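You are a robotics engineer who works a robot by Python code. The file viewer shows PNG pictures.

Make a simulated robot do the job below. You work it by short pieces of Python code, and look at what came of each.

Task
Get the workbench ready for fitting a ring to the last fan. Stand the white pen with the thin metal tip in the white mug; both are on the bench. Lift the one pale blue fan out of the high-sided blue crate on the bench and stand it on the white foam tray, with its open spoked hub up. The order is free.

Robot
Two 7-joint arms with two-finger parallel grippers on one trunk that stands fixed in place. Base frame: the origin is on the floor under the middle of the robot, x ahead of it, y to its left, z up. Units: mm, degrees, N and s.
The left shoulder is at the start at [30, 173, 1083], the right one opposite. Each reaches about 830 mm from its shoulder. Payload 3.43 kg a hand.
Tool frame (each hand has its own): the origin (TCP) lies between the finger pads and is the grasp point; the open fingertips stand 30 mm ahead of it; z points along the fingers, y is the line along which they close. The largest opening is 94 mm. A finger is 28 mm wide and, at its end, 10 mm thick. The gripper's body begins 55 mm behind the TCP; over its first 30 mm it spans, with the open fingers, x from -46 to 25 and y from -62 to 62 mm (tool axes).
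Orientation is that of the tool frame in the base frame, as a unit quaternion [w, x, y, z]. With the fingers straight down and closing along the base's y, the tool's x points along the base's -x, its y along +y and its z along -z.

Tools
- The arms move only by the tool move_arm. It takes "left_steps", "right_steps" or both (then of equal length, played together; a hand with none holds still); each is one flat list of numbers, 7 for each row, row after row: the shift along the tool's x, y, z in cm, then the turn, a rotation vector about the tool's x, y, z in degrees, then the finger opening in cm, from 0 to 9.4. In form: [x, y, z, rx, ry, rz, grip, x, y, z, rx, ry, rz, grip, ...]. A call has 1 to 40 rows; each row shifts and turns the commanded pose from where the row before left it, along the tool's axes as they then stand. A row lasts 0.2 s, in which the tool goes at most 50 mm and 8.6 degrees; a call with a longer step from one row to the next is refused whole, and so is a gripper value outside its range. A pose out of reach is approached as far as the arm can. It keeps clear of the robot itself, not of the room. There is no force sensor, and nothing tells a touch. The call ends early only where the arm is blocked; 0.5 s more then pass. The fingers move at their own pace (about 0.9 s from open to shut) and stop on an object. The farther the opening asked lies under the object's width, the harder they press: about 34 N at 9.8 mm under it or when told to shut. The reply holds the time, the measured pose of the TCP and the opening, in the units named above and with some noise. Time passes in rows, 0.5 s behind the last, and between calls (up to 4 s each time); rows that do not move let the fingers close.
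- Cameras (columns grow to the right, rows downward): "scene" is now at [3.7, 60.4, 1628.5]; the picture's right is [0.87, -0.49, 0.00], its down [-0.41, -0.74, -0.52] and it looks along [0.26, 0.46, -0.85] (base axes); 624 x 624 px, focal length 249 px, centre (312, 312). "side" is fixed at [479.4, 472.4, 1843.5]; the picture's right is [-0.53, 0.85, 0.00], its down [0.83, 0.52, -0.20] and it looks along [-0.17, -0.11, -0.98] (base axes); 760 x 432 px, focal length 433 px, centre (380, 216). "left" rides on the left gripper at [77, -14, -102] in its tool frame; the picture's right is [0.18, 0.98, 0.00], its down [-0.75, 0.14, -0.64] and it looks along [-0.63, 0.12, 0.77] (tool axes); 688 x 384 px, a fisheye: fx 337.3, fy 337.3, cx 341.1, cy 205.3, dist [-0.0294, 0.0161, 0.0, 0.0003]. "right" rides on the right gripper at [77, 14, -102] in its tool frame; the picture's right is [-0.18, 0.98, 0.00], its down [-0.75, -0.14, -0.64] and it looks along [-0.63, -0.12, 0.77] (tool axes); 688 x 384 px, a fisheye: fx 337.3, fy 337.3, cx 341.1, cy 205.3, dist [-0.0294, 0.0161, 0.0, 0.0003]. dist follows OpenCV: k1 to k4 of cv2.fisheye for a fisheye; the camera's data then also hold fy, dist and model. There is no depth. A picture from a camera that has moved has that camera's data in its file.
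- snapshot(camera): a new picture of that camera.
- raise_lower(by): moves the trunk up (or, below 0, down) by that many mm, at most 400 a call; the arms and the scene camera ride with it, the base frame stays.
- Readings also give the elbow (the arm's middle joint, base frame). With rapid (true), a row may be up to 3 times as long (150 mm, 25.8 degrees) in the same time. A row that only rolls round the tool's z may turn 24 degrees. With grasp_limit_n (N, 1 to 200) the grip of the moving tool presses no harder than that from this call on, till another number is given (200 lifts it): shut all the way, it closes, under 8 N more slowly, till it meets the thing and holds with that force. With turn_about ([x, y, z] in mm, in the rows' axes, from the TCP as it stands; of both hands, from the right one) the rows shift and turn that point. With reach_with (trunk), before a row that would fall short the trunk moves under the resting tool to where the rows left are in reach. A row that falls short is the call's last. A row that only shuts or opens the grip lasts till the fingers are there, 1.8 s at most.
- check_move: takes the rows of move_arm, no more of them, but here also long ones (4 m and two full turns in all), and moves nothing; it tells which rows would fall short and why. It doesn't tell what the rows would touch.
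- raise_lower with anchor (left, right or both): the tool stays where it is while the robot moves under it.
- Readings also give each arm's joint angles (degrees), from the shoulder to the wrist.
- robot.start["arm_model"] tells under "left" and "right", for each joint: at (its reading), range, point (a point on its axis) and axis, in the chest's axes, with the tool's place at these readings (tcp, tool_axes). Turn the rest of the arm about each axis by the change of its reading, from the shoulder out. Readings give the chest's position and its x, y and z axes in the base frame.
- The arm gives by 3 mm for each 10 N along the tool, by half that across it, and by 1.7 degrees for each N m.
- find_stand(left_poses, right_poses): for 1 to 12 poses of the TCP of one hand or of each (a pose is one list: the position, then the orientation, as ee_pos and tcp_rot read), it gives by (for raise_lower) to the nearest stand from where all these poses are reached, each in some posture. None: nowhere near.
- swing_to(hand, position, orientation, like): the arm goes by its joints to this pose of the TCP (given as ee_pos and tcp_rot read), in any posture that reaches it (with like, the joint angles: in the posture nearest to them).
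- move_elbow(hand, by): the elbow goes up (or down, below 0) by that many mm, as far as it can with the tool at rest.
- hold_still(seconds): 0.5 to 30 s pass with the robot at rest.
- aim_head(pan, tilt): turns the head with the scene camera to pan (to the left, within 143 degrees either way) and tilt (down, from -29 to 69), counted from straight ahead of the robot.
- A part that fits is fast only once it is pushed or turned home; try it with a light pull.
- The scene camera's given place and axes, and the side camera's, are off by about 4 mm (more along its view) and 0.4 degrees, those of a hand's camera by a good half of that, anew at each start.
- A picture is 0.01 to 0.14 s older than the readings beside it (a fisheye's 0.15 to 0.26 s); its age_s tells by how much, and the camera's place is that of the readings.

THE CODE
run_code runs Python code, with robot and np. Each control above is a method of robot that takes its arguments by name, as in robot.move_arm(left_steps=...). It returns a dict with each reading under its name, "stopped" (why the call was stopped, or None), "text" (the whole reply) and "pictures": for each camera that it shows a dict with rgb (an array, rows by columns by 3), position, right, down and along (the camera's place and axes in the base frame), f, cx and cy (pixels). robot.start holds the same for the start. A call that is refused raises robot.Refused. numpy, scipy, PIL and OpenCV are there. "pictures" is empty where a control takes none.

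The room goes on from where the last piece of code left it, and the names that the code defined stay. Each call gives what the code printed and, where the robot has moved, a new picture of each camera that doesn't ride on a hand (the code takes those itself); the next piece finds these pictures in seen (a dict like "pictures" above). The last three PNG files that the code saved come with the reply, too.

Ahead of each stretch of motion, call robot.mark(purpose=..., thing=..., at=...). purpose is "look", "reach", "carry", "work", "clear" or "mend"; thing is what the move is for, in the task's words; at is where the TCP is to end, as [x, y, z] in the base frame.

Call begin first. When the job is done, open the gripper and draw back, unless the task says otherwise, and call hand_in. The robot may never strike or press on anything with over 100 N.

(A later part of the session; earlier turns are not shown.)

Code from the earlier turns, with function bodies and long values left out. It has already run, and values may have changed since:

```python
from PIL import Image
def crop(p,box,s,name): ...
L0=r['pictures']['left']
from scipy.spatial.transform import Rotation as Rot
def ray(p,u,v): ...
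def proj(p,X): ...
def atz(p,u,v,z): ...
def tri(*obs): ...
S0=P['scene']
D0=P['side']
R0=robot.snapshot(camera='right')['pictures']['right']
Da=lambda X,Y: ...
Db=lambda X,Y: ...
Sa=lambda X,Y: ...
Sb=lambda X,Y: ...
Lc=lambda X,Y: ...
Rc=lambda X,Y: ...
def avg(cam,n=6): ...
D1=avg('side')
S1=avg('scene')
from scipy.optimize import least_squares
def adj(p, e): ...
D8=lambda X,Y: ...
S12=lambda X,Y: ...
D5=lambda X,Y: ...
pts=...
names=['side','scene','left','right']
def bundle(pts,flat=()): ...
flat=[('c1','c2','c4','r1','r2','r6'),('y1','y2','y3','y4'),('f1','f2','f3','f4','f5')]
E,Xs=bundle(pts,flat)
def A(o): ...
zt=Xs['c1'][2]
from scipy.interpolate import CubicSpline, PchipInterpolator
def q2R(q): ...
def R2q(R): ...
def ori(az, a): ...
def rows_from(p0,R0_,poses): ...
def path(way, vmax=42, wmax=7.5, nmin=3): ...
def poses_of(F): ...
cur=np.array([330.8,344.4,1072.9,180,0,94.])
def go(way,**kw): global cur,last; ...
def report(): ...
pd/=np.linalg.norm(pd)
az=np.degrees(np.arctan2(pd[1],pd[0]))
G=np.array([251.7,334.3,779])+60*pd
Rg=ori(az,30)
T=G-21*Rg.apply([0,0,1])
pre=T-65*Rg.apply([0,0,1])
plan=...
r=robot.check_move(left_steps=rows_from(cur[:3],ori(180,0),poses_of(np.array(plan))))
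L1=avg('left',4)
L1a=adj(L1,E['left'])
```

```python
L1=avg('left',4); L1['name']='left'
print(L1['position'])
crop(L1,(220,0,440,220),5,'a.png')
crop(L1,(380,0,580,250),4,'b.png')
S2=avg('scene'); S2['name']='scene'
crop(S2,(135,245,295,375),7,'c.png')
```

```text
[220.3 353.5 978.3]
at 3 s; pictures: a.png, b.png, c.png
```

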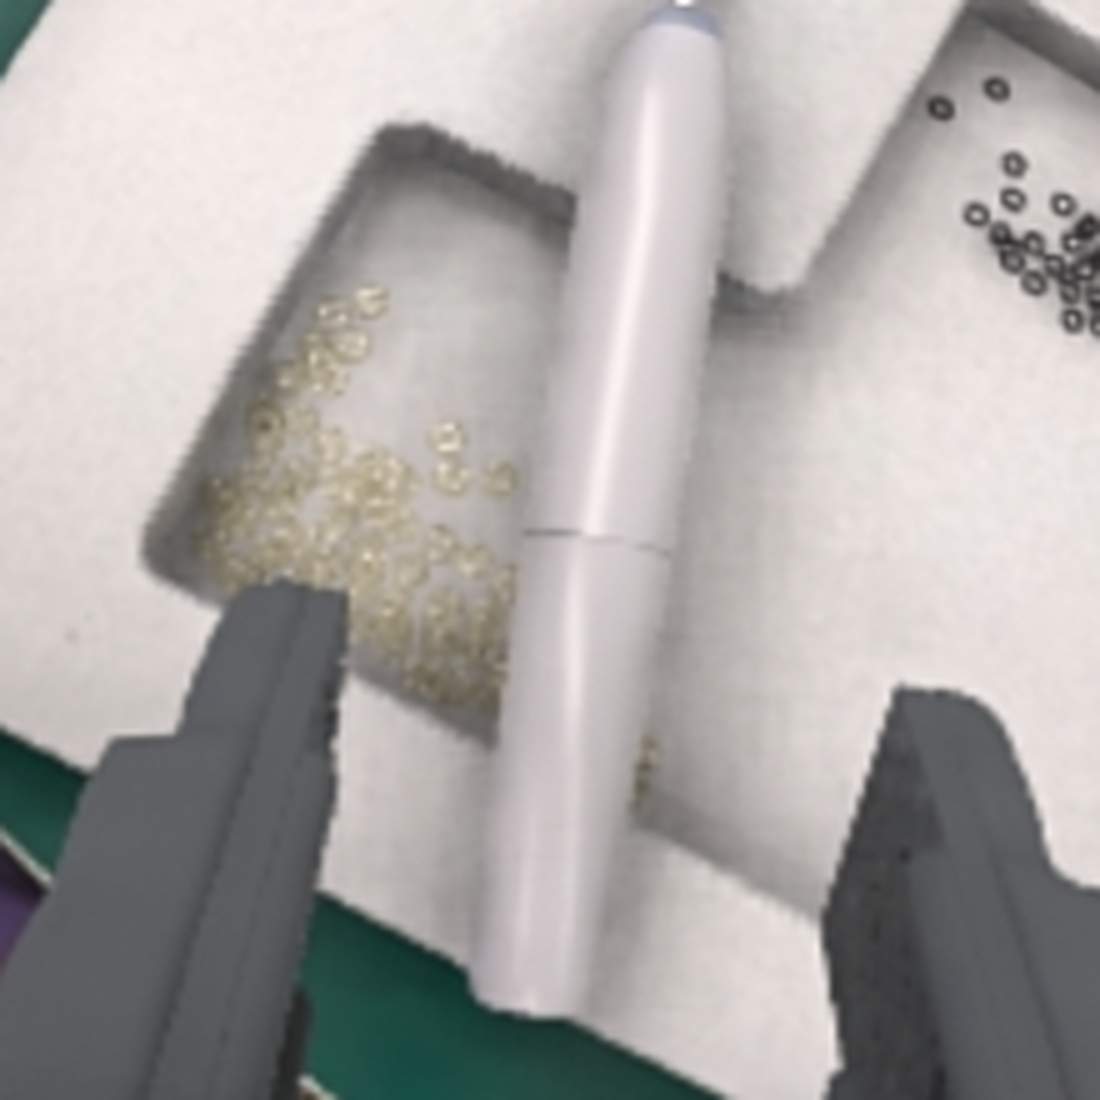

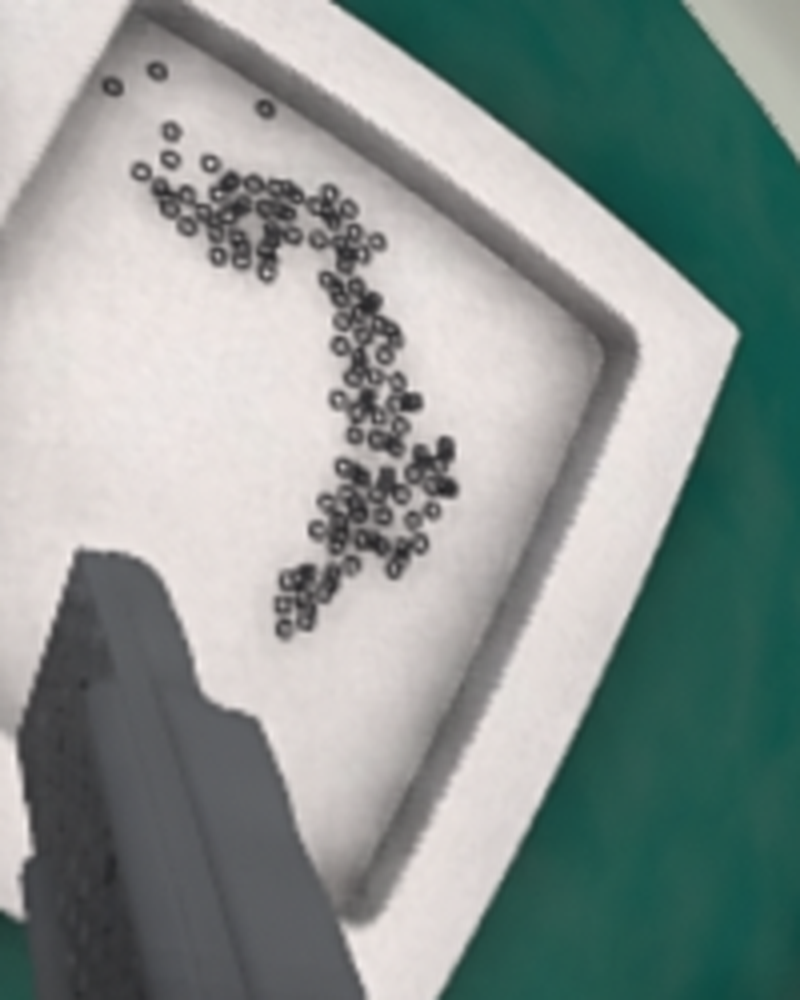

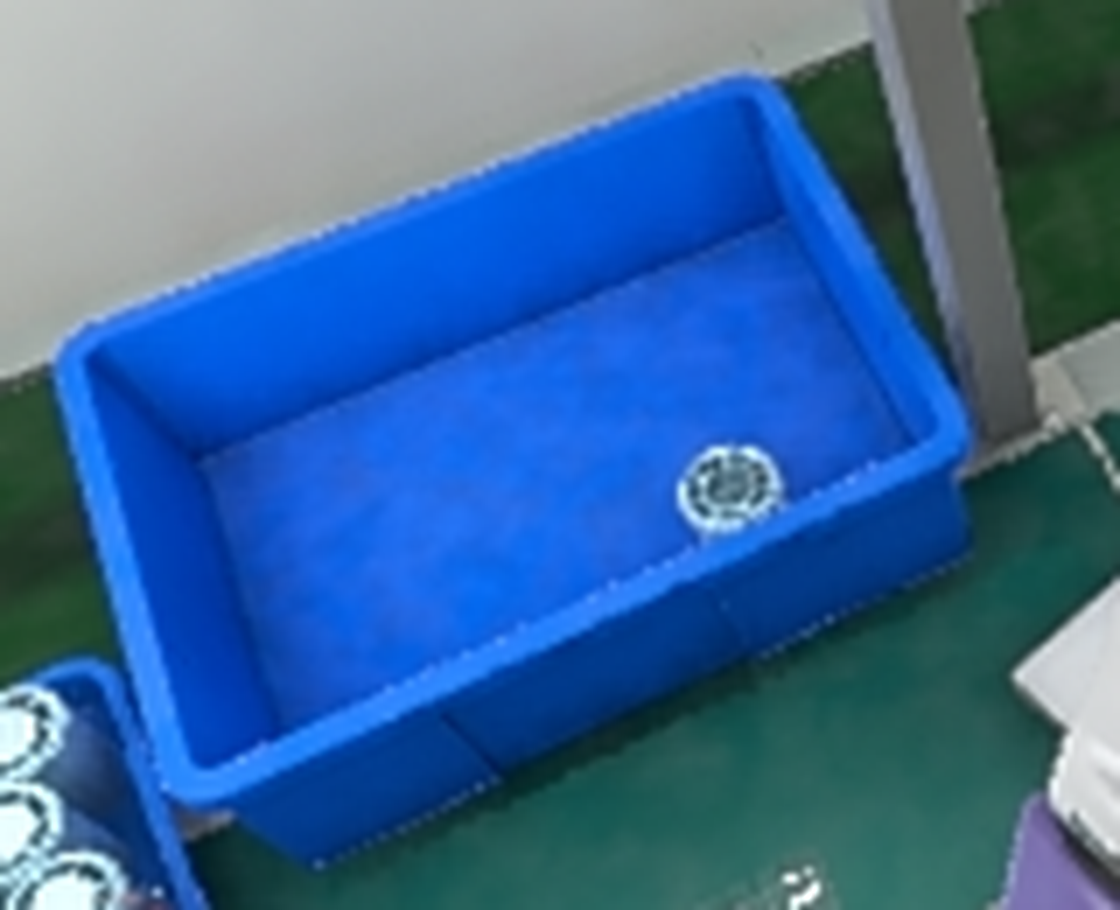

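```python
La=lambda X,Y:(L1,220+X/5,Y/5)
Lb=lambda X,Y:(L1,380+X/4,Y/4)
S7=lambda X,Y:(S2,135+X/7,245+Y/7)
pts['c2'].append(Lb(741,332)); pts['r2'].append(Lb(641,338)); pts['r1'].append(Lb(366,931)); pts['r6'].append(La(135,560))
pts['c4'].append((L1,333/2,233/2))
pts['c3']=[D8(776,210),S7(1012,678)]
pts['fan']=[D5(334,636),S7(730,488)]
pts['cc']=[D5(522,110),S7(200,773)]
pts['cc2']=[D5(153,735),S7(943,428)]
pts['ring1']=[D8(580,514),Lb(157,71)]
pts['ring2']=[D8(596,532),Lb(113,87)] if False else [D8(599,598),Lb(265,109)]
pts['ring1']=[D8(596,532),Lb(157,71)]
flat=[('c1','c2','c3','c4','r1','r2','r6'),('y1','y2','y3','y4'),('f1','f2','f3','f4','f5'),('cc','cc2')]
E,Xs=bundle(pts,flat)
zt=Xs['c1'][2]
top=atz(*A(Lb(637,345)),zt); o,d=ray(*A(Lb(603,352)))
t=np.linalg.norm(top[:2]-o[:2])/np.linalg.norm(d[:2]); print('hollow floor',top,o+d*t)
for n,(a,b) in dict(seam=(La(524,534),La(672,552)),rear=(La(470,975),La(585,1005)),front=(La(575,220),La(722,240)),collar=(La(645,25),La(722,35))).items():
    pa=atz(*A(a),zt+9); pb=atz(*A(b),zt+9); print(n,(pa+pb)/2,np.linalg.norm(pa-pb),'lat',((pa+pb)/2-G)@np.array([-pd[1],pd[0],0]),'along',((pa+pb)/2-G)@pd)
for n,q in dict(r5=La(385,120),r4=La(795,295),r3=La(975,-5),n1=La(345,675),n2=La(640,830)).items():
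    X=atz(*A(q),zt); print(n,X,'lat',(X-G)@np.array([-pd[1],pd[0],0]),'along',(X-G)@pd)
# fingertip corners in the tool frame
Rm=q2R(last['left_tcp_rot']); pm=np.array(last['left_ee_pos'])
for n,q,y in (('Ltip',La(345,592),-21),('Rtip',La(897,688),21),('Rtip2',La(825,915),21),('Rmid',La(915,855),21)):
    o,d=ray(*A(q)); o=Rm.inv().apply(o-pm); d=Rm.inv().apply(d); print(n,o+d*(y-o[1])/d[1], o+d*(30-o[2])/d[2])
```

```text
side [-0.05 -0.32  0.09 -1.35  1.18 -0.66]
scene [-0.08 -0.02  0.52 -0.5   1.37  3.57]
left [ 0.11  0.17  0.    0.73 -0.47 -2.46]
right [-0.11  0.02  0.09  0.66  1.93  0.77]
c1 [369.6  371.1  770.67] [[0.1, 0.3], [-0.4, -0.0], [-0.2, -0.1]]
c2 [322.03 536.43 770.74] [[-0.0, 0.4], [-0.1, 0.2], [-0.3, 0.2], [-0.1, -0.2]]
c4 [136.01 304.04 770.57] [[-0.0, -0.1], [0.4, -0.4], [-0.1, -0.0]]
r1 [342.52 390.5  770.57] [[-0.3, -0.2], [0.5, -0.1], [0.6, -0.2], [-0.0, 0.2]]
r2 [306.07 512.6  770.65] [[0.0, 0.2], [-0.3, -0.3], [-0.3, -0.2], [0.1, -0.0]]
r6 [176.63 342.45 770.67] [[0.2, -0.0], [-0.2, 0.3], [0.1, 0.1]]
y1 [635.66 589.35 749.61] [[-0.7, -0.2], [0.2, -0.0], [0.4, 0.1]]
y2 [635.5  308.66 749.75] [[-0.5, 0.2], [0.2, 0.1], [0.6, 0.5], [-0.1, -1.5]]
y3 [846.45 309.97 749.7 ] [[0.2, 0.0], [0.3, 0.1]]
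y4 [849.38 597.17 749.73] [[-0.2, -0.7], [-0.4, -0.2]]
mug [679.63 337.5  840.78] [[0.3, -0.0], [0.1, 0.6], [0.0, 0.3]]
f1 [500.47 370.49 813.97] [[0.1, -0.1], [-0.2, 0.3], [0.2, 0.3], [-0.1, -0.1]]
f2 [585.51 360.6  814.1 ] [[0.1, 0.0], [-0.4, 0.7], [-0.9, -0.3], [0.5, 0.7]]
f3 [494.9  440.03 813.9 ] [[-0.1, 0.1], [0.3, -0.3], [-0.1, 0.2]]
f4 [556.03 442.68 813.98] [[0.5, 0.1], [0.0, -0.0], [-0.3, 0.0]]
f5 [575.65 505.58 813.96] [[0.1, -0.2], [-0.1, 0.0], [0.1, 0.2]]
fan [  0.2  619.99 818.49] [[-0.0, 0.0], [-0.0, -0.0]]
cc [-267.66  563.68  866.16] [[0.0, -0.1], [0.1, -0.1]]
ys [421.82 626.67 754.48] [[-0.3, 0.1], [0.1, -0.1], [0.2, -0.1]]
c3 [ 89.2  467.94 770.59] [[-0.2, -0.2], [-0.1, -0.5]]
cc2 [109.73 564.79 866.21] [[0.2, 0.0], [0.2, 0.3]]
ring1 [208.95 473.68 761.18] [[0.1, -0.1], [0.0, 0.0]]
ring2 [226.9  485.36 759.91] [[0.1, -0.0], [0.0, 0.0]]
hollow floor [306.3  510.6  770.67] [306.32 510.59 759.21]
seam [217.38 382.51 779.67] 17.805828642929207 lat 0.19470596514299401 along -0.8227376443352182
rear [248.93 337.99 779.67] 14.420699492156471 lat 0.1319289166315879 along -55.38339079691727
front [193.94 415.27 779.67] 18.100185313666064 lat 0.4263698443005856 along 39.45853862197916
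collar [177.53 438.52 779.67] 9.747905224041565 lat 0.4157823836991139 along 67.91908847755407
r5 [158.05 405.24 770.67] lat 35.52813242277715 along 51.98017132743254
r4 [211.9  425.32 770.67] lat -20.03648344837765 along 37.29633216834116
r3 [197.63 477.31 770.67] lat -38.39328426554053 along 87.99367212291136
n1 [206.26 350.04 770.67] lat 28.019663969281652 along -20.922609366730406
n2 [246.31 361.57 770.67] lat -11.338482481731397 along -34.62228897522337
Ltip [ 32.37 -21.    -6.97] [ 14.28 -23.91  30.  ]
Rtip [21.56 21.   14.2 ] [13.76 25.68 30.  ]
Rtip2 [-1.06 21.   14.08] [-12.02  25.72  30.  ]
Rmid [17.13 21.   -2.99] [-3.45 32.46 30.  ]
at 3 s; pictures: none, as the robot has not moved
```

```python
G=np.array([217.0,383.2,779.5])
T=G-13.5*pd; T[2]=798.5
robot.mark(purpose='reach',thing='white pen with the thin metal tip',at=[float(v) for v in T])
go([(*T,az,30,38)],vmax=28)
last=robot.move_arm(left_steps=[0,0,0,0,0,0,0],grasp_limit_n=20); cur[5]=0; report()
L2=robot.snapshot(camera='left')['pictures']['left']; L2['name']='left'
Image.fromarray(L2['rgb']).resize((1376,768),Image.LANCZOS).save('c.png')
```

```text
stopped None cmd [224.79 372.18 798.5  125.25  30.    38.  ] 
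 meas [224.8, 373.6, 797.3] rot err [0.27 0.12 0.21] grip 38.2 
 joints [16.2, 39.5, -15.1, 135.8, -88.3, 38.0, 7.2] elbow [250.7, 319.5, 1267.9] chest [0.6, -0.6, 1082.8] t 4.8
stopped None cmd [224.79 372.18 798.5  125.25  30.     0.  ] 
 meas [224.8, 373.6, 797.3] rot err [0.27 0.12 0.21] grip 15.6 
 joints [16.2, 39.5, -15.1, 135.9, -88.4, 38.0, 7.3] elbow [250.7, 319.5, 1267.9] chest [0.6, -0.6, 1082.8] t 6.2
at 6 s; pictures: scene, side, c.png
```

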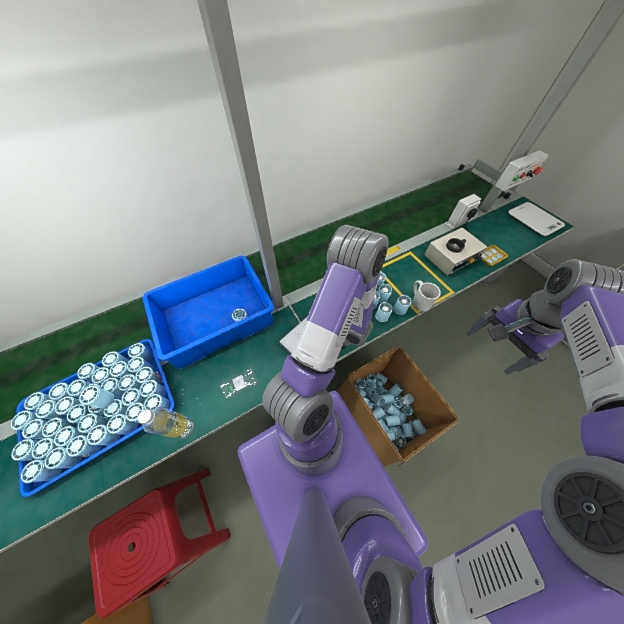

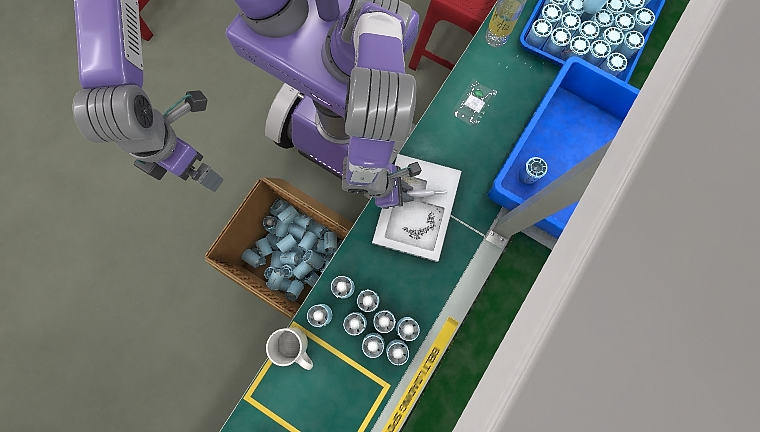

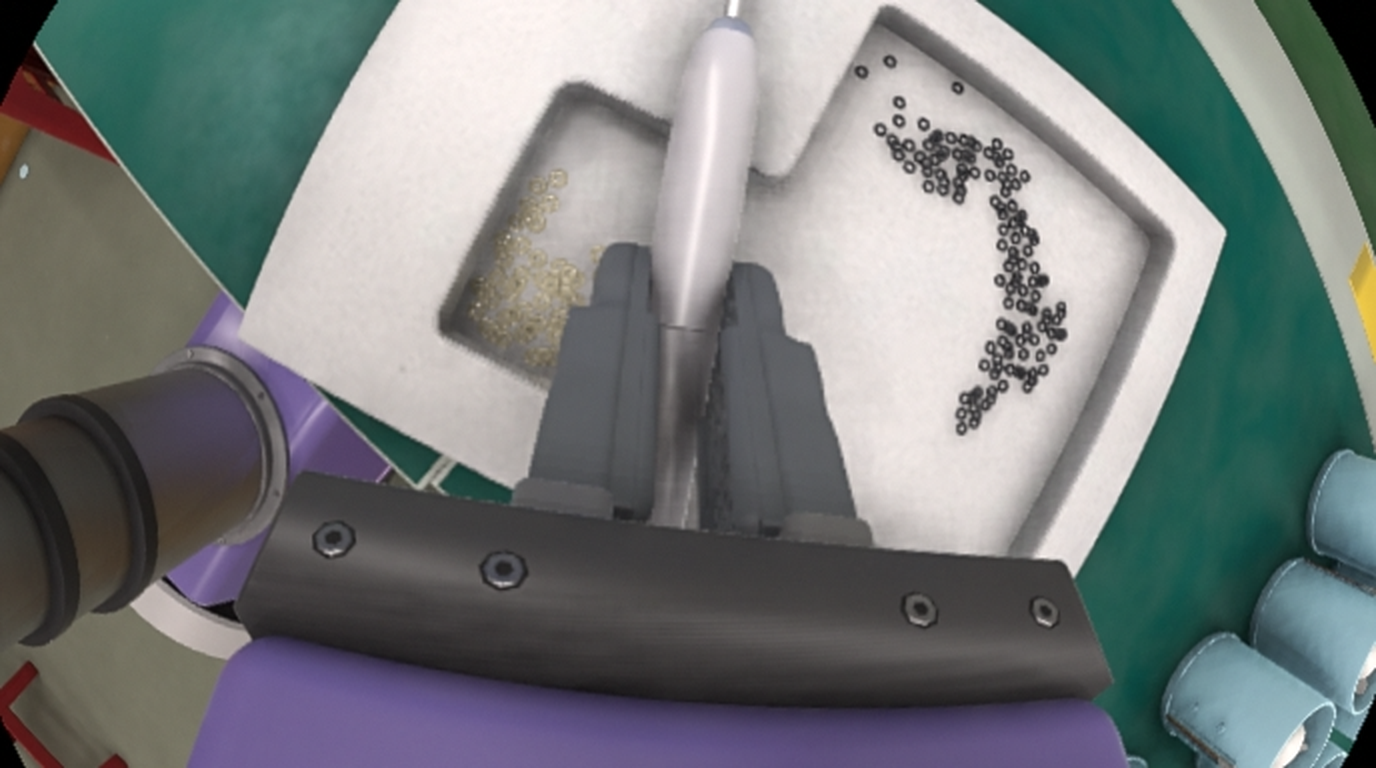

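```python
Rm=q2R(last['left_tcp_rot']); pm=np.array(last['left_ee_pos'])
tipw=atz(*A(D8(660,378)),779.5); tipT=Rm.inv().apply(tipw-pm); print('tip',tipw,tipT)
M=Xs['mug'].copy()
AZ=168; TL=-40
h=np.array([np.cos(np.radians(AZ)),np.sin(np.radians(AZ)),0])
Rf=ori(AZ,TL)
tip_end=np.array([M[0],M[1],762])+22*h
tip_abv=np.array([M[0],M[1],872])-6*h
Tend=tip_end-Rf.apply(tipT); Tabv=tip_abv-Rf.apply(tipT); print(Tend,Tabv)
way=[(cur[0]+2,cur[1]-1,850,az,29,0),(330,362,945,138,8,0),(560,345,995,160,-30,0),(*Tabv,AZ,TL,0)]
F=path([cur]+way)
for r in F: print(r, 'tip',r[:3]+ori(*r[3:5]).apply(tipT))
print(robot.check_move(left_steps=rows_from(cur[:3],ori(*cur[3:5]),poses_of(F)))['text'])
robot.mark(purpose='carry',thing='white pen with the thin metal tip, to the white mug',at=[float(v) for v in Tend])
go(way)
L3=robot.snapshot(camera='left')['pictures']['left']; L3['name']='left'
R3=robot.snapshot(camera='right')['pictures']['right']; R3['name']='right'
Image.fromarray(L3['rgb']).resize((1376,768),Image.LANCZOS).save('a.png')
crop(R3,(440,60,688,300),4,'b.png')
```

```text
tip [160.25 465.33 779.5 ] [88.09  0.25 71.68]
[678.99 337.38 873.53] [706.38 331.56 983.53]
[224.94 372.04 811.88 125.25  29.92   0.  ] tip [160.44 463.73 793.7 ]
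[226.11 371.47 840.25 125.25  29.33   0.  ] tip [161.73 463.   820.9 ]
[238.17 369.7  878.17 126.57  26.26   0.  ] tip [172.42 458.77 852.86]
[266.07 367.21 907.02 130.15  20.46   0.  ] tip [196.89 449.6  870.64]
[296.8  364.69 928.3  134.05  14.35   0.  ] tip [225.3  438.97 880.7 ]
[328.91 362.09 944.56 137.88   8.2    0.  ] tip [256.83 427.61 886.18]
[361.86 359.5  957.06 141.51   1.94   0.  ] tip [291.22 416.   888.4 ]
[394.72 357.1  967.85 145.05  -4.39   0.  ] tip [327.37 404.49 889.65]
[428.55 354.71 977.24 148.55 -10.72   0.  ] tip [366.23 393.12 890.42]
[464.54 352.19 985.23 152.08 -17.05   0.  ] tip [408.81 382.   890.88]
[503.92 349.35 991.45 155.65 -23.21   0.  ] tip [456.02 371.32 890.85]
[544.23 346.28 994.7  158.88 -28.38   0.  ] tip [503.81 362.16 889.77]
[584.65 342.92 994.76 161.63 -32.25   0.  ] tip [550.32 354.58 887.14]
[625.01 339.32 993.14 164.06 -35.51   0.  ] tip [596.17 347.82 883.63]
[665.24 335.54 989.6  166.17 -38.13   0.  ] tip [640.99 341.78 878.83]
[693.24 332.84 985.77 167.45 -39.5    0.  ] tip [671.45 337.95 874.43]
[706.38 331.56 983.53 168.   -40.     0.  ] tip [685.49 336.25 872.  ]
every row is in reach
stopped None cmd [706.38 331.56 983.53 168.   -40.     0.  ] 
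 meas [705.6, 330.7, 983.7] rot err [0.07 0.14 0.06] grip 15.6 
 joints [17.6, 51.4, 4.1, 56.0, -1.4, 32.8, -34.3] elbow [292.1, 306.4, 1219.5] chest [0.6, -0.6, 1082.8] t 10.1
at 10 s; pictures: scene, side, a.png, b.png
```

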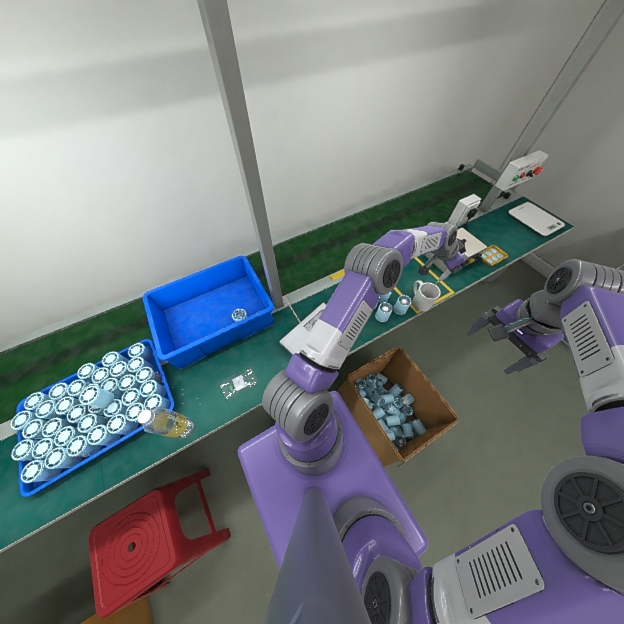

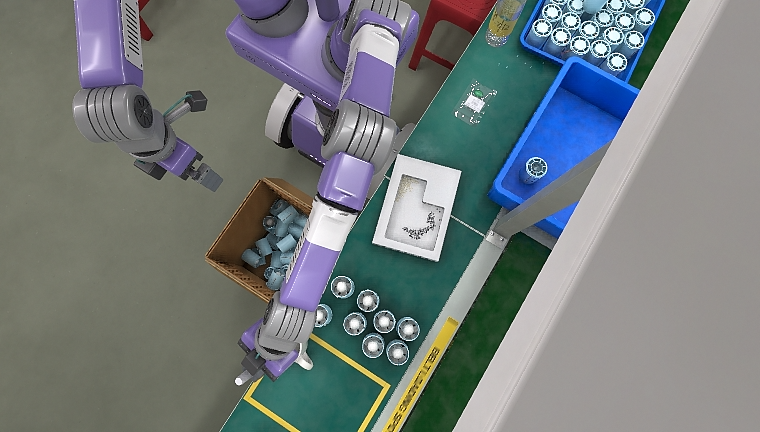

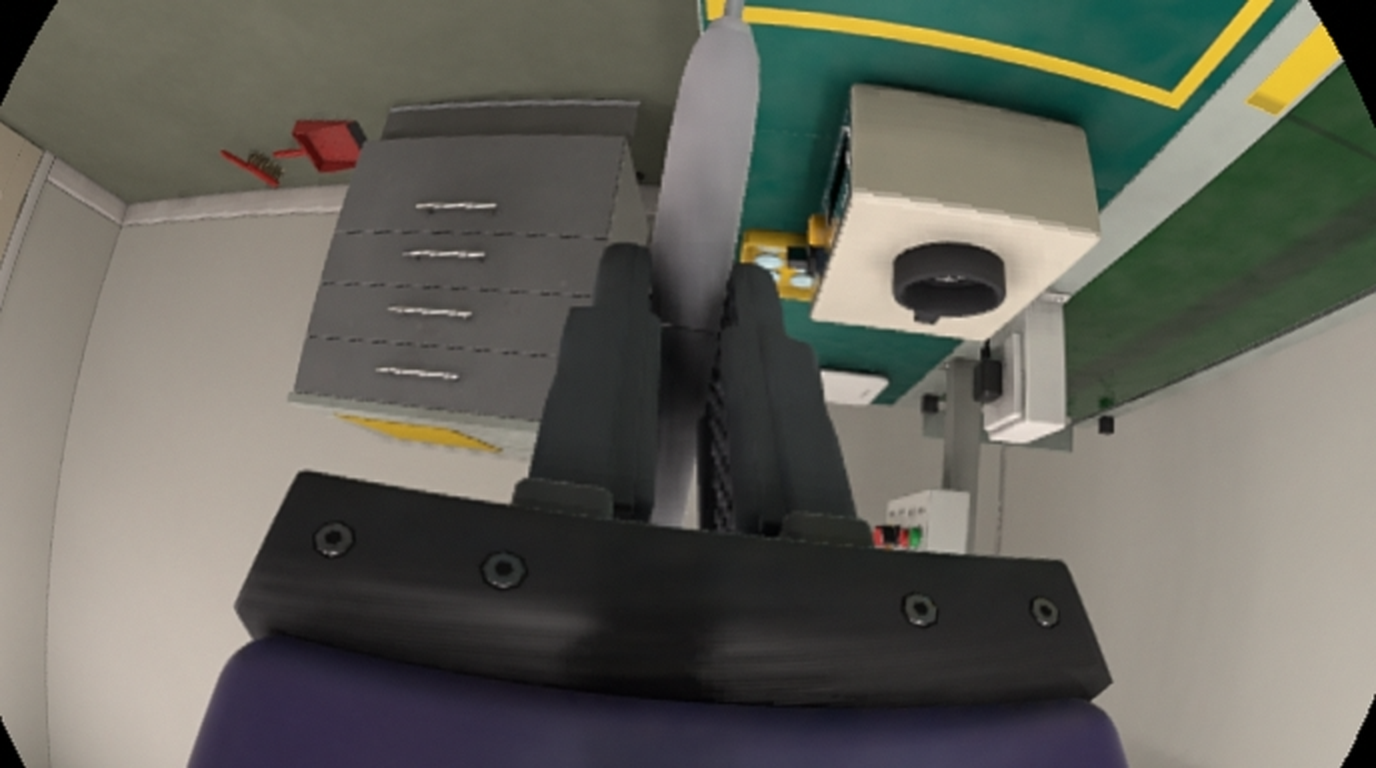

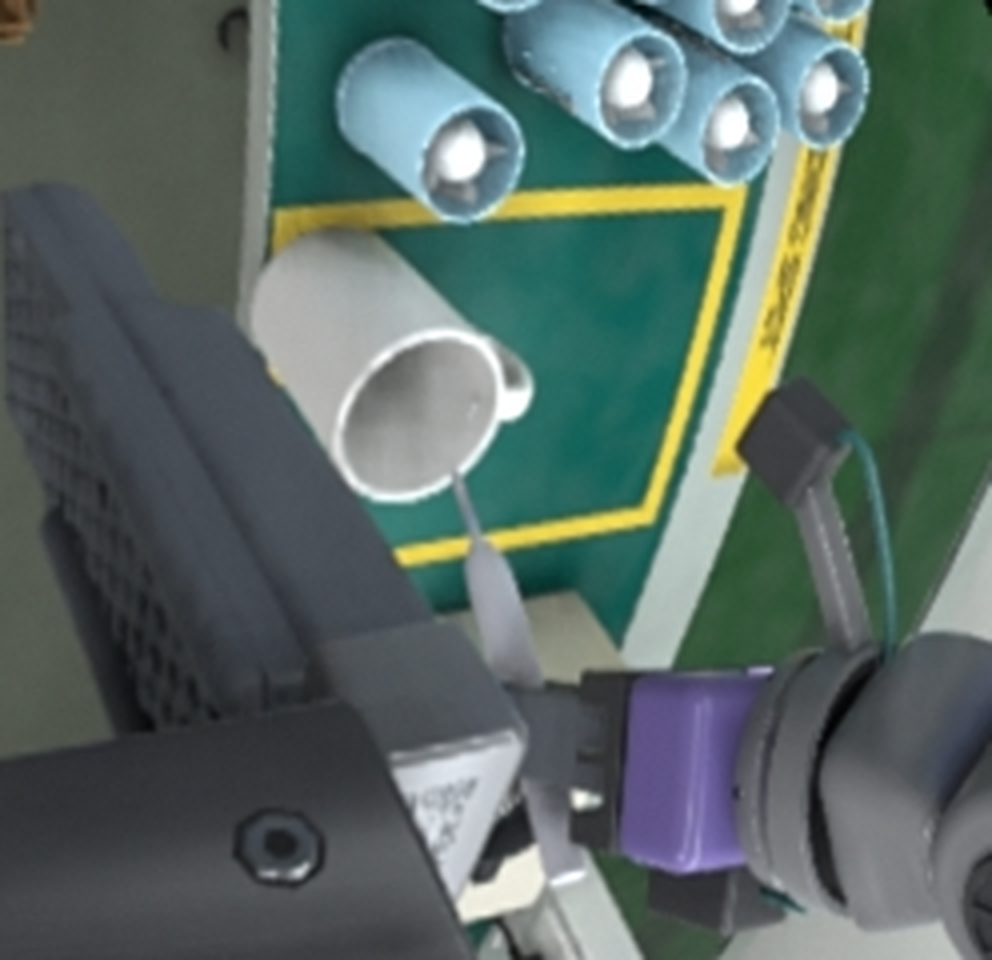

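```python
Rm=q2R(last['left_tcp_rot']); pm=np.array(last['left_ee_pos'])
tp=pm+Rm.apply(tipT); pr=proj(adj(R3,E['right']),tp); print(tp,pr,'seen',(440+455/4,60+472/4))
assert np.linalg.norm(pr-[553.75,178])<5
go([(*Tend,AZ,TL,0)],vmax=30)
R4=robot.snapshot(camera='right')['pictures']['right']; R4['name']='right'
crop(R4,(470,80,640,250),6,'b.png')
L4=robot.snapshot(camera='left')['pictures']['left']; L4['name']='left'
Image.fromarray(L4['rgb']).resize((1376,768),Image.LANCZOS).save('a.png')
```

```text
[684.45 335.47 872.22] [552.51 177.72] seen (553.75, 178.0)
stopped None cmd [678.99 337.38 873.53 168.   -40.     0.  ] 
 meas [679.1, 337.3, 872.9] rot err [ 0.03  0.14 -0.04] grip 15.6 
 joints [25.4, 56.6, 8.6, 66.8, -1.1, 17.5, -41.3] elbow [294.0, 332.9, 1183.8] chest [0.6, -0.6, 1082.8] t 11.7
at 12 s; pictures: scene, side, b.png, a.png
```

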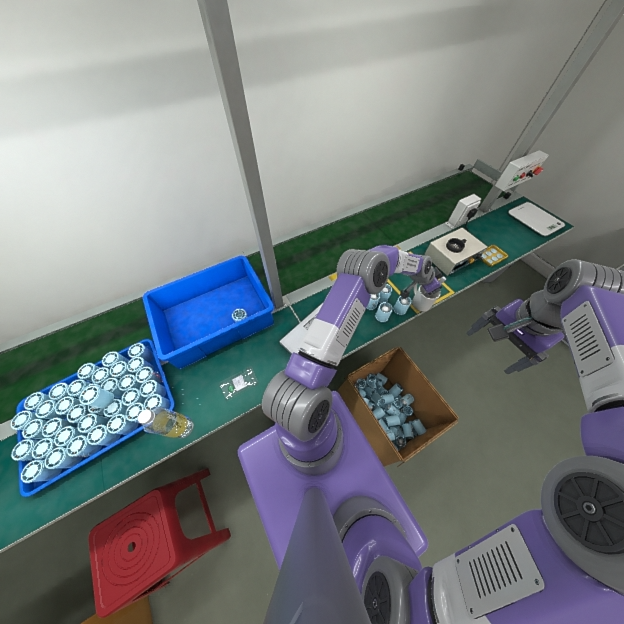

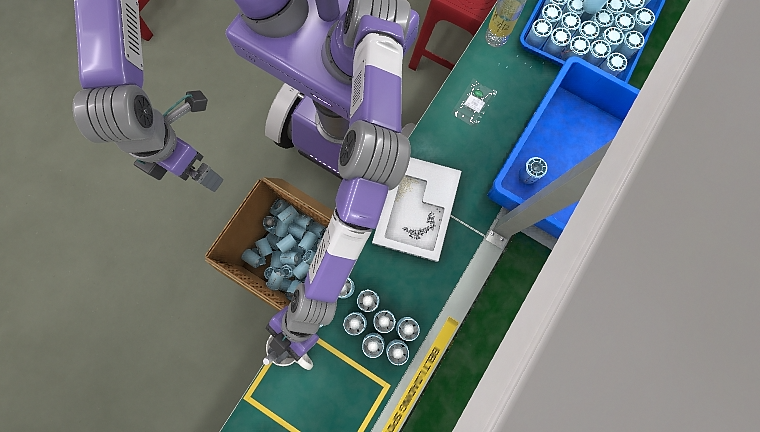

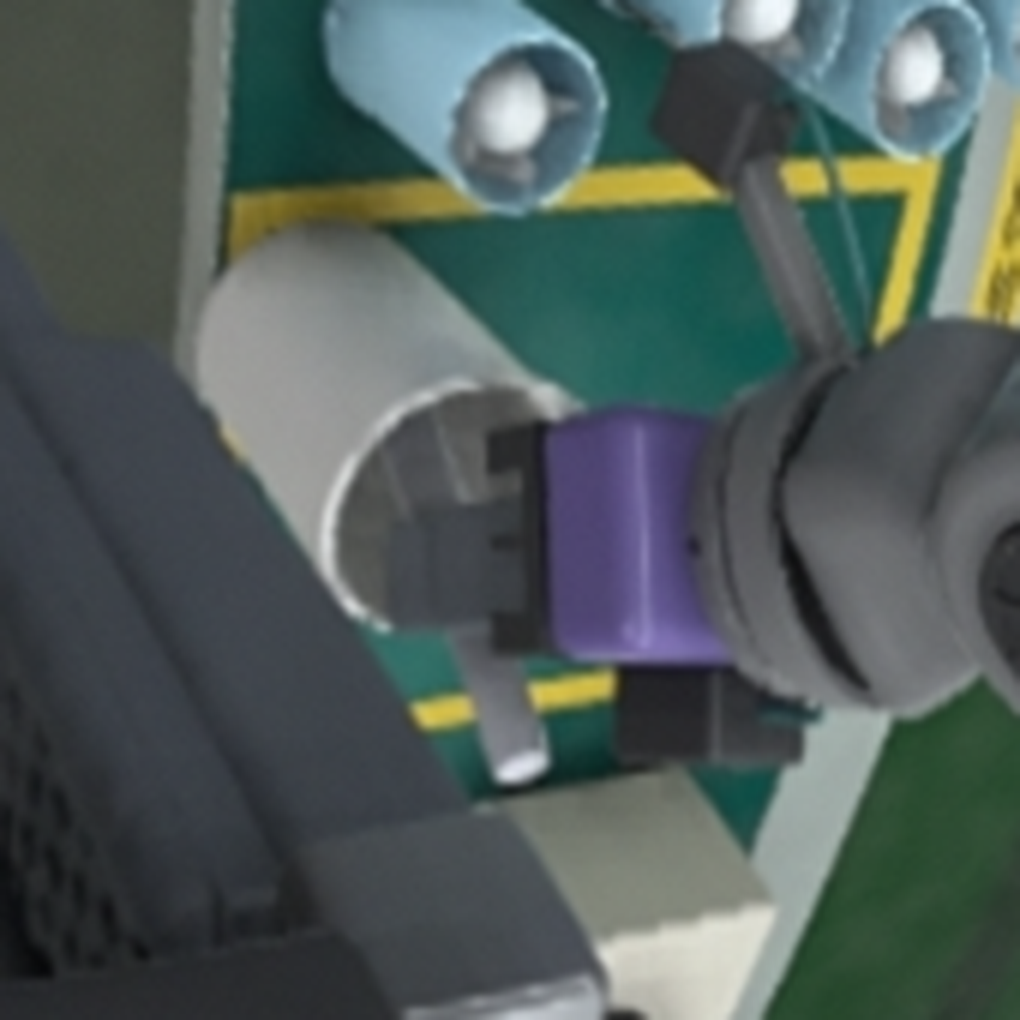

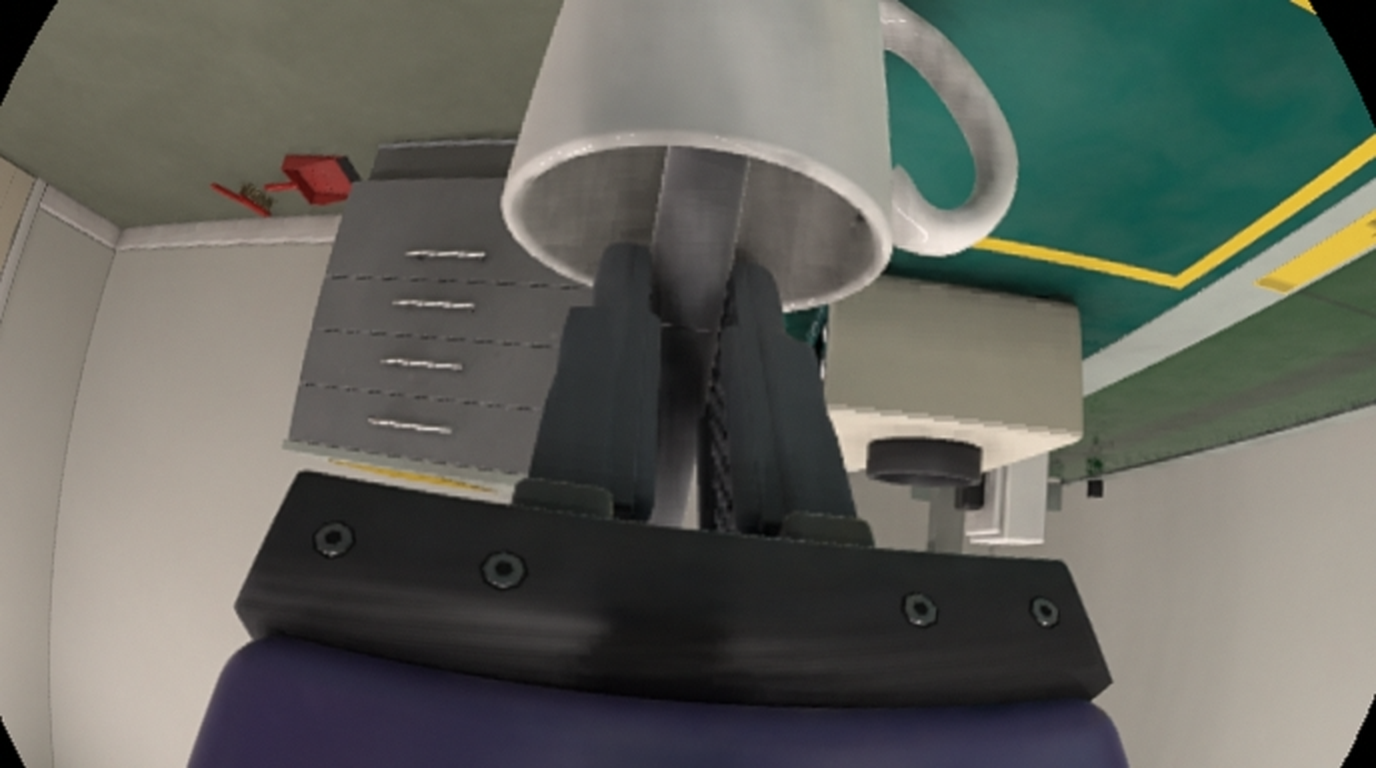

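```python
back=cur[:3]-85*Rf.apply([0,0,1])+np.array([0,0,15])
robot.mark(purpose='clear',thing='white pen with the thin metal tip',at=[float(v) for v in back])
last=robot.move_arm(left_steps=[0,0,0,0,0,0,3.1]); cur[5]=31; report()
go([(*back,AZ+3,TL+4,40)],vmax=36)
R5=robot.snapshot(camera='right')['pictures']['right']; R5['name']='right'
crop(R5,(470,80,640,250),6,'b.png')
L5=robot.snapshot(camera='left')['pictures']['left']; L5['name']='left'
Image.fromarray(L5['rgb']).resize((1376,768),Image.LANCZOS).save('a.png')
Fn=Xs['fan'].copy()
way=[(400,390,995,200,-18,70),(130,455,975,238,-2,78),(20,555,935,253,0,78),(Fn[0],Fn[1],910,255,0,78)]
F=path([cur]+way); print(F)
print(robot.check_move(left_steps=rows_from(cur[:3],ori(*cur[3:5]),poses_of(F)+poses_of(np.array([(Fn[0],Fn[1],812,255,0,78),(Fn[0],Fn[1],950,255,0,78),(146,442,900,245,0,78),(146,442,828,245,0,78)]))))['text'])
```

```text
stopped None cmd [678.99 337.38 873.53 168.   -40.    31.  ] 
 meas [679.2, 337.4, 873.1] rot err [ 0.03  0.14 -0.04] grip 31.8 
 joints [25.4, 56.6, 8.6, 66.8, -1.1, 17.5, -41.3] elbow [294.0, 332.9, 1183.8] chest [0.6, -0.6, 1082.8] t 12.4
stopped None cmd [625.55 348.74 953.64 171.   -36.    40.  ] 
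 meas [626.8, 348.9, 952.8] rot err [-0.06 -0.11 -0.05] grip 39.0 
 joints [21.2, 39.9, 2.2, 81.8, -1.1, 20.7, -34.3] elbow [250.5, 328.4, 1266.8] chest [0.7, -0.5, 1082.8] t 14.0
[[612.69 350.77 957.47 172.59 -34.86  42.31]
 [585.37 355.23 965.28 175.98 -32.47  47.12]
 [546.12 361.95 975.45 180.93 -29.14  53.65]
 [506.56 369.09 984.02 185.98 -25.91  59.56]
 [466.69 376.64 990.47 191.16 -22.81  64.55]
 [426.54 384.57 994.25 196.46 -19.86  68.33]
 [386.29 392.78 994.93 201.85 -17.06  70.67]
 [345.92 400.46 994.03 207.41 -14.25  72.48]
 [305.55 407.93 992.2  213.08 -11.45  74.09]
 [265.29 415.77 989.58 218.8   -8.76  75.49]
 [225.28 424.56 986.23 224.53  -6.29  76.63]
 [185.74 434.98 982.17 230.17  -4.14  77.47]
 [147.04 447.96 977.4  235.63  -2.5   77.94]
 [110.28 465.17 971.34 240.75  -1.53  78.  ]
 [ 77.38 488.   962.26 245.37  -0.82  78.  ]
 [ 48.46 514.96 951.17 249.38  -0.3   78.  ]
 [ 24.85 546.05 938.54 252.45  -0.02  78.  ]
 [  9.25 581.41 924.75 254.17   0.    78.  ]
 [  2.31 607.47 914.78 254.86   0.    78.  ]
 [  0.2  619.99 910.   255.     0.    78.  ]]
every row is in reach
at 14 s; pictures: scene, side, b.png, a.png
```

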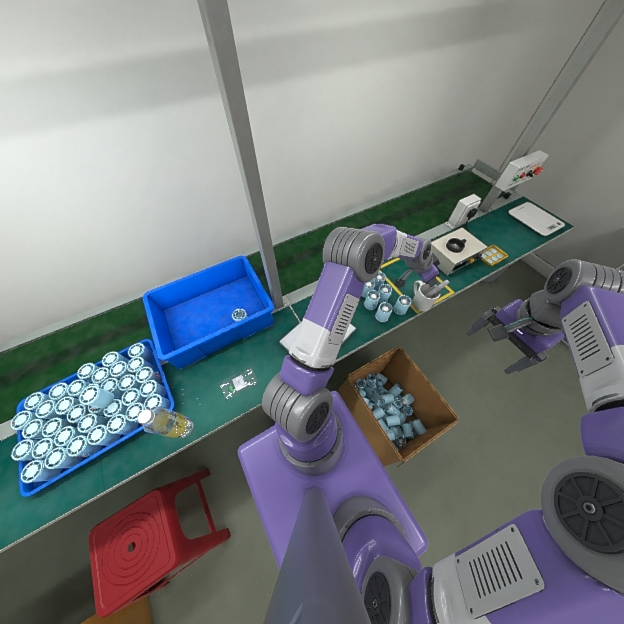

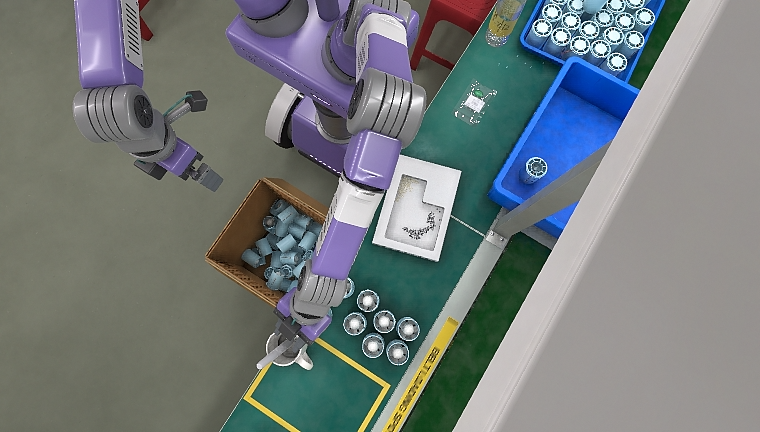

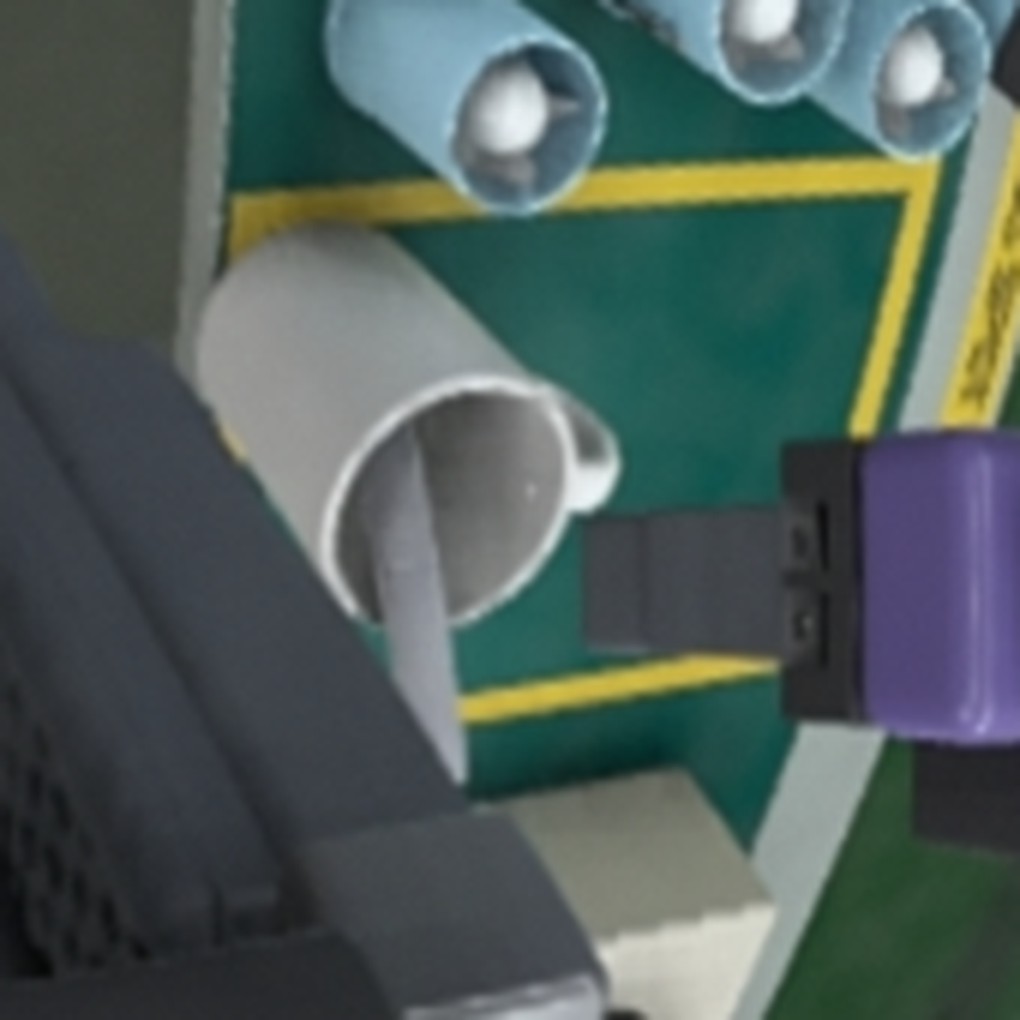

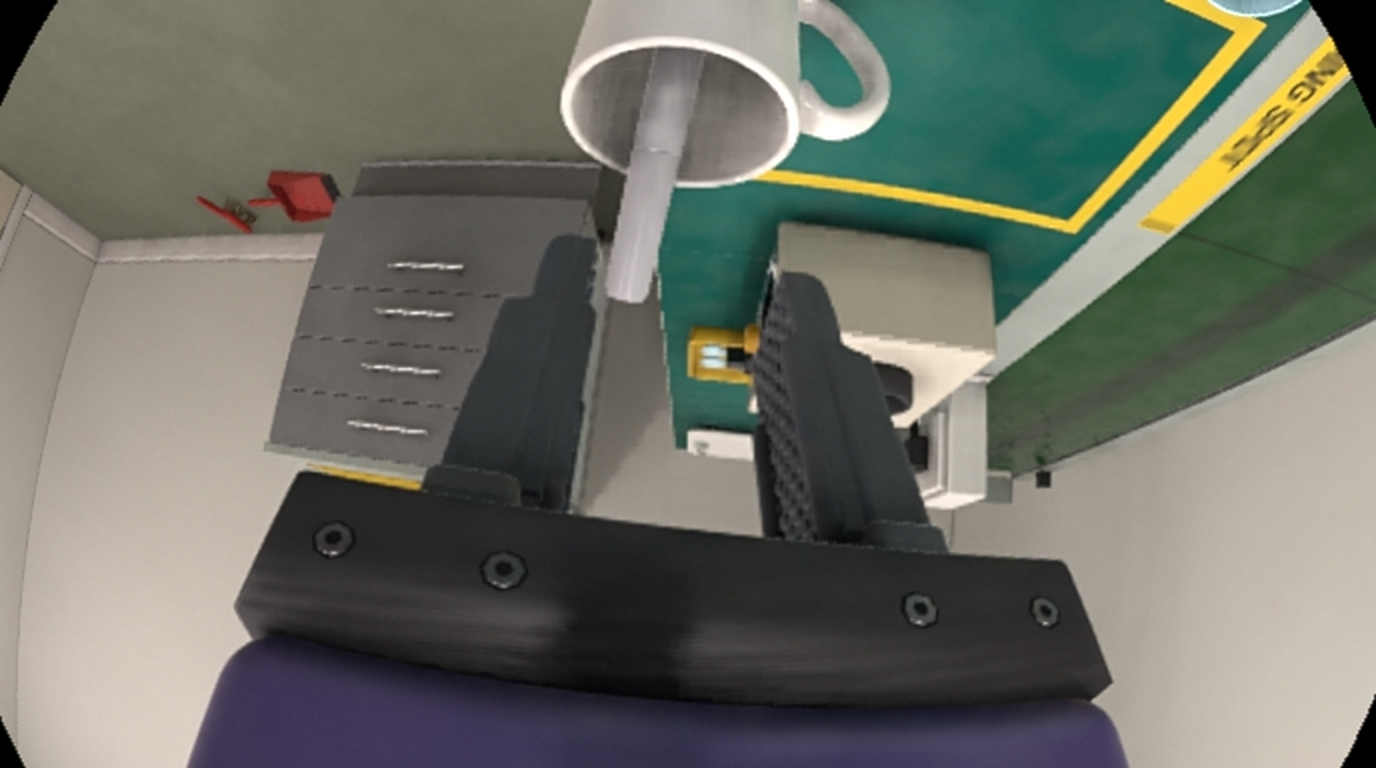

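```python
robot.mark(purpose='reach',thing='pale blue fan in the blue crate',at=[float(Fn[0]),float(Fn[1]),812.])
go(way)
L6=avg('left',3); L6['name']='left'
Image.fromarray(L6['rgb']).resize((1376,768),Image.LANCZOS).save('a.png')
pf=proj(adj(L6,E['left']),Fn); print(pf)
x0,y0=int(pf[0])-80,max(0,int(pf[1])-90); print(x0,y0)
crop(L6,(x0,y0,x0+160,y0+160),6,'b.png')
```

```text
stopped None cmd [  0.2  619.99 910.   255.     0.    78.  ] 
 meas [-0.2, 621.3, 908.2] rot err [0.18 0.14 0.27] grip 77.6 
 joints [-39.6, -30.4, -117.4, 100.8, -38.2, 48.9, 10.5] elbow [-89.9, 394.0, 1290.4] chest [0.6, -0.5, 1083.2] t 18.4
[337.83 102.74]
257 12
at 18 s; pictures: scene, side, a.png, b.png
```

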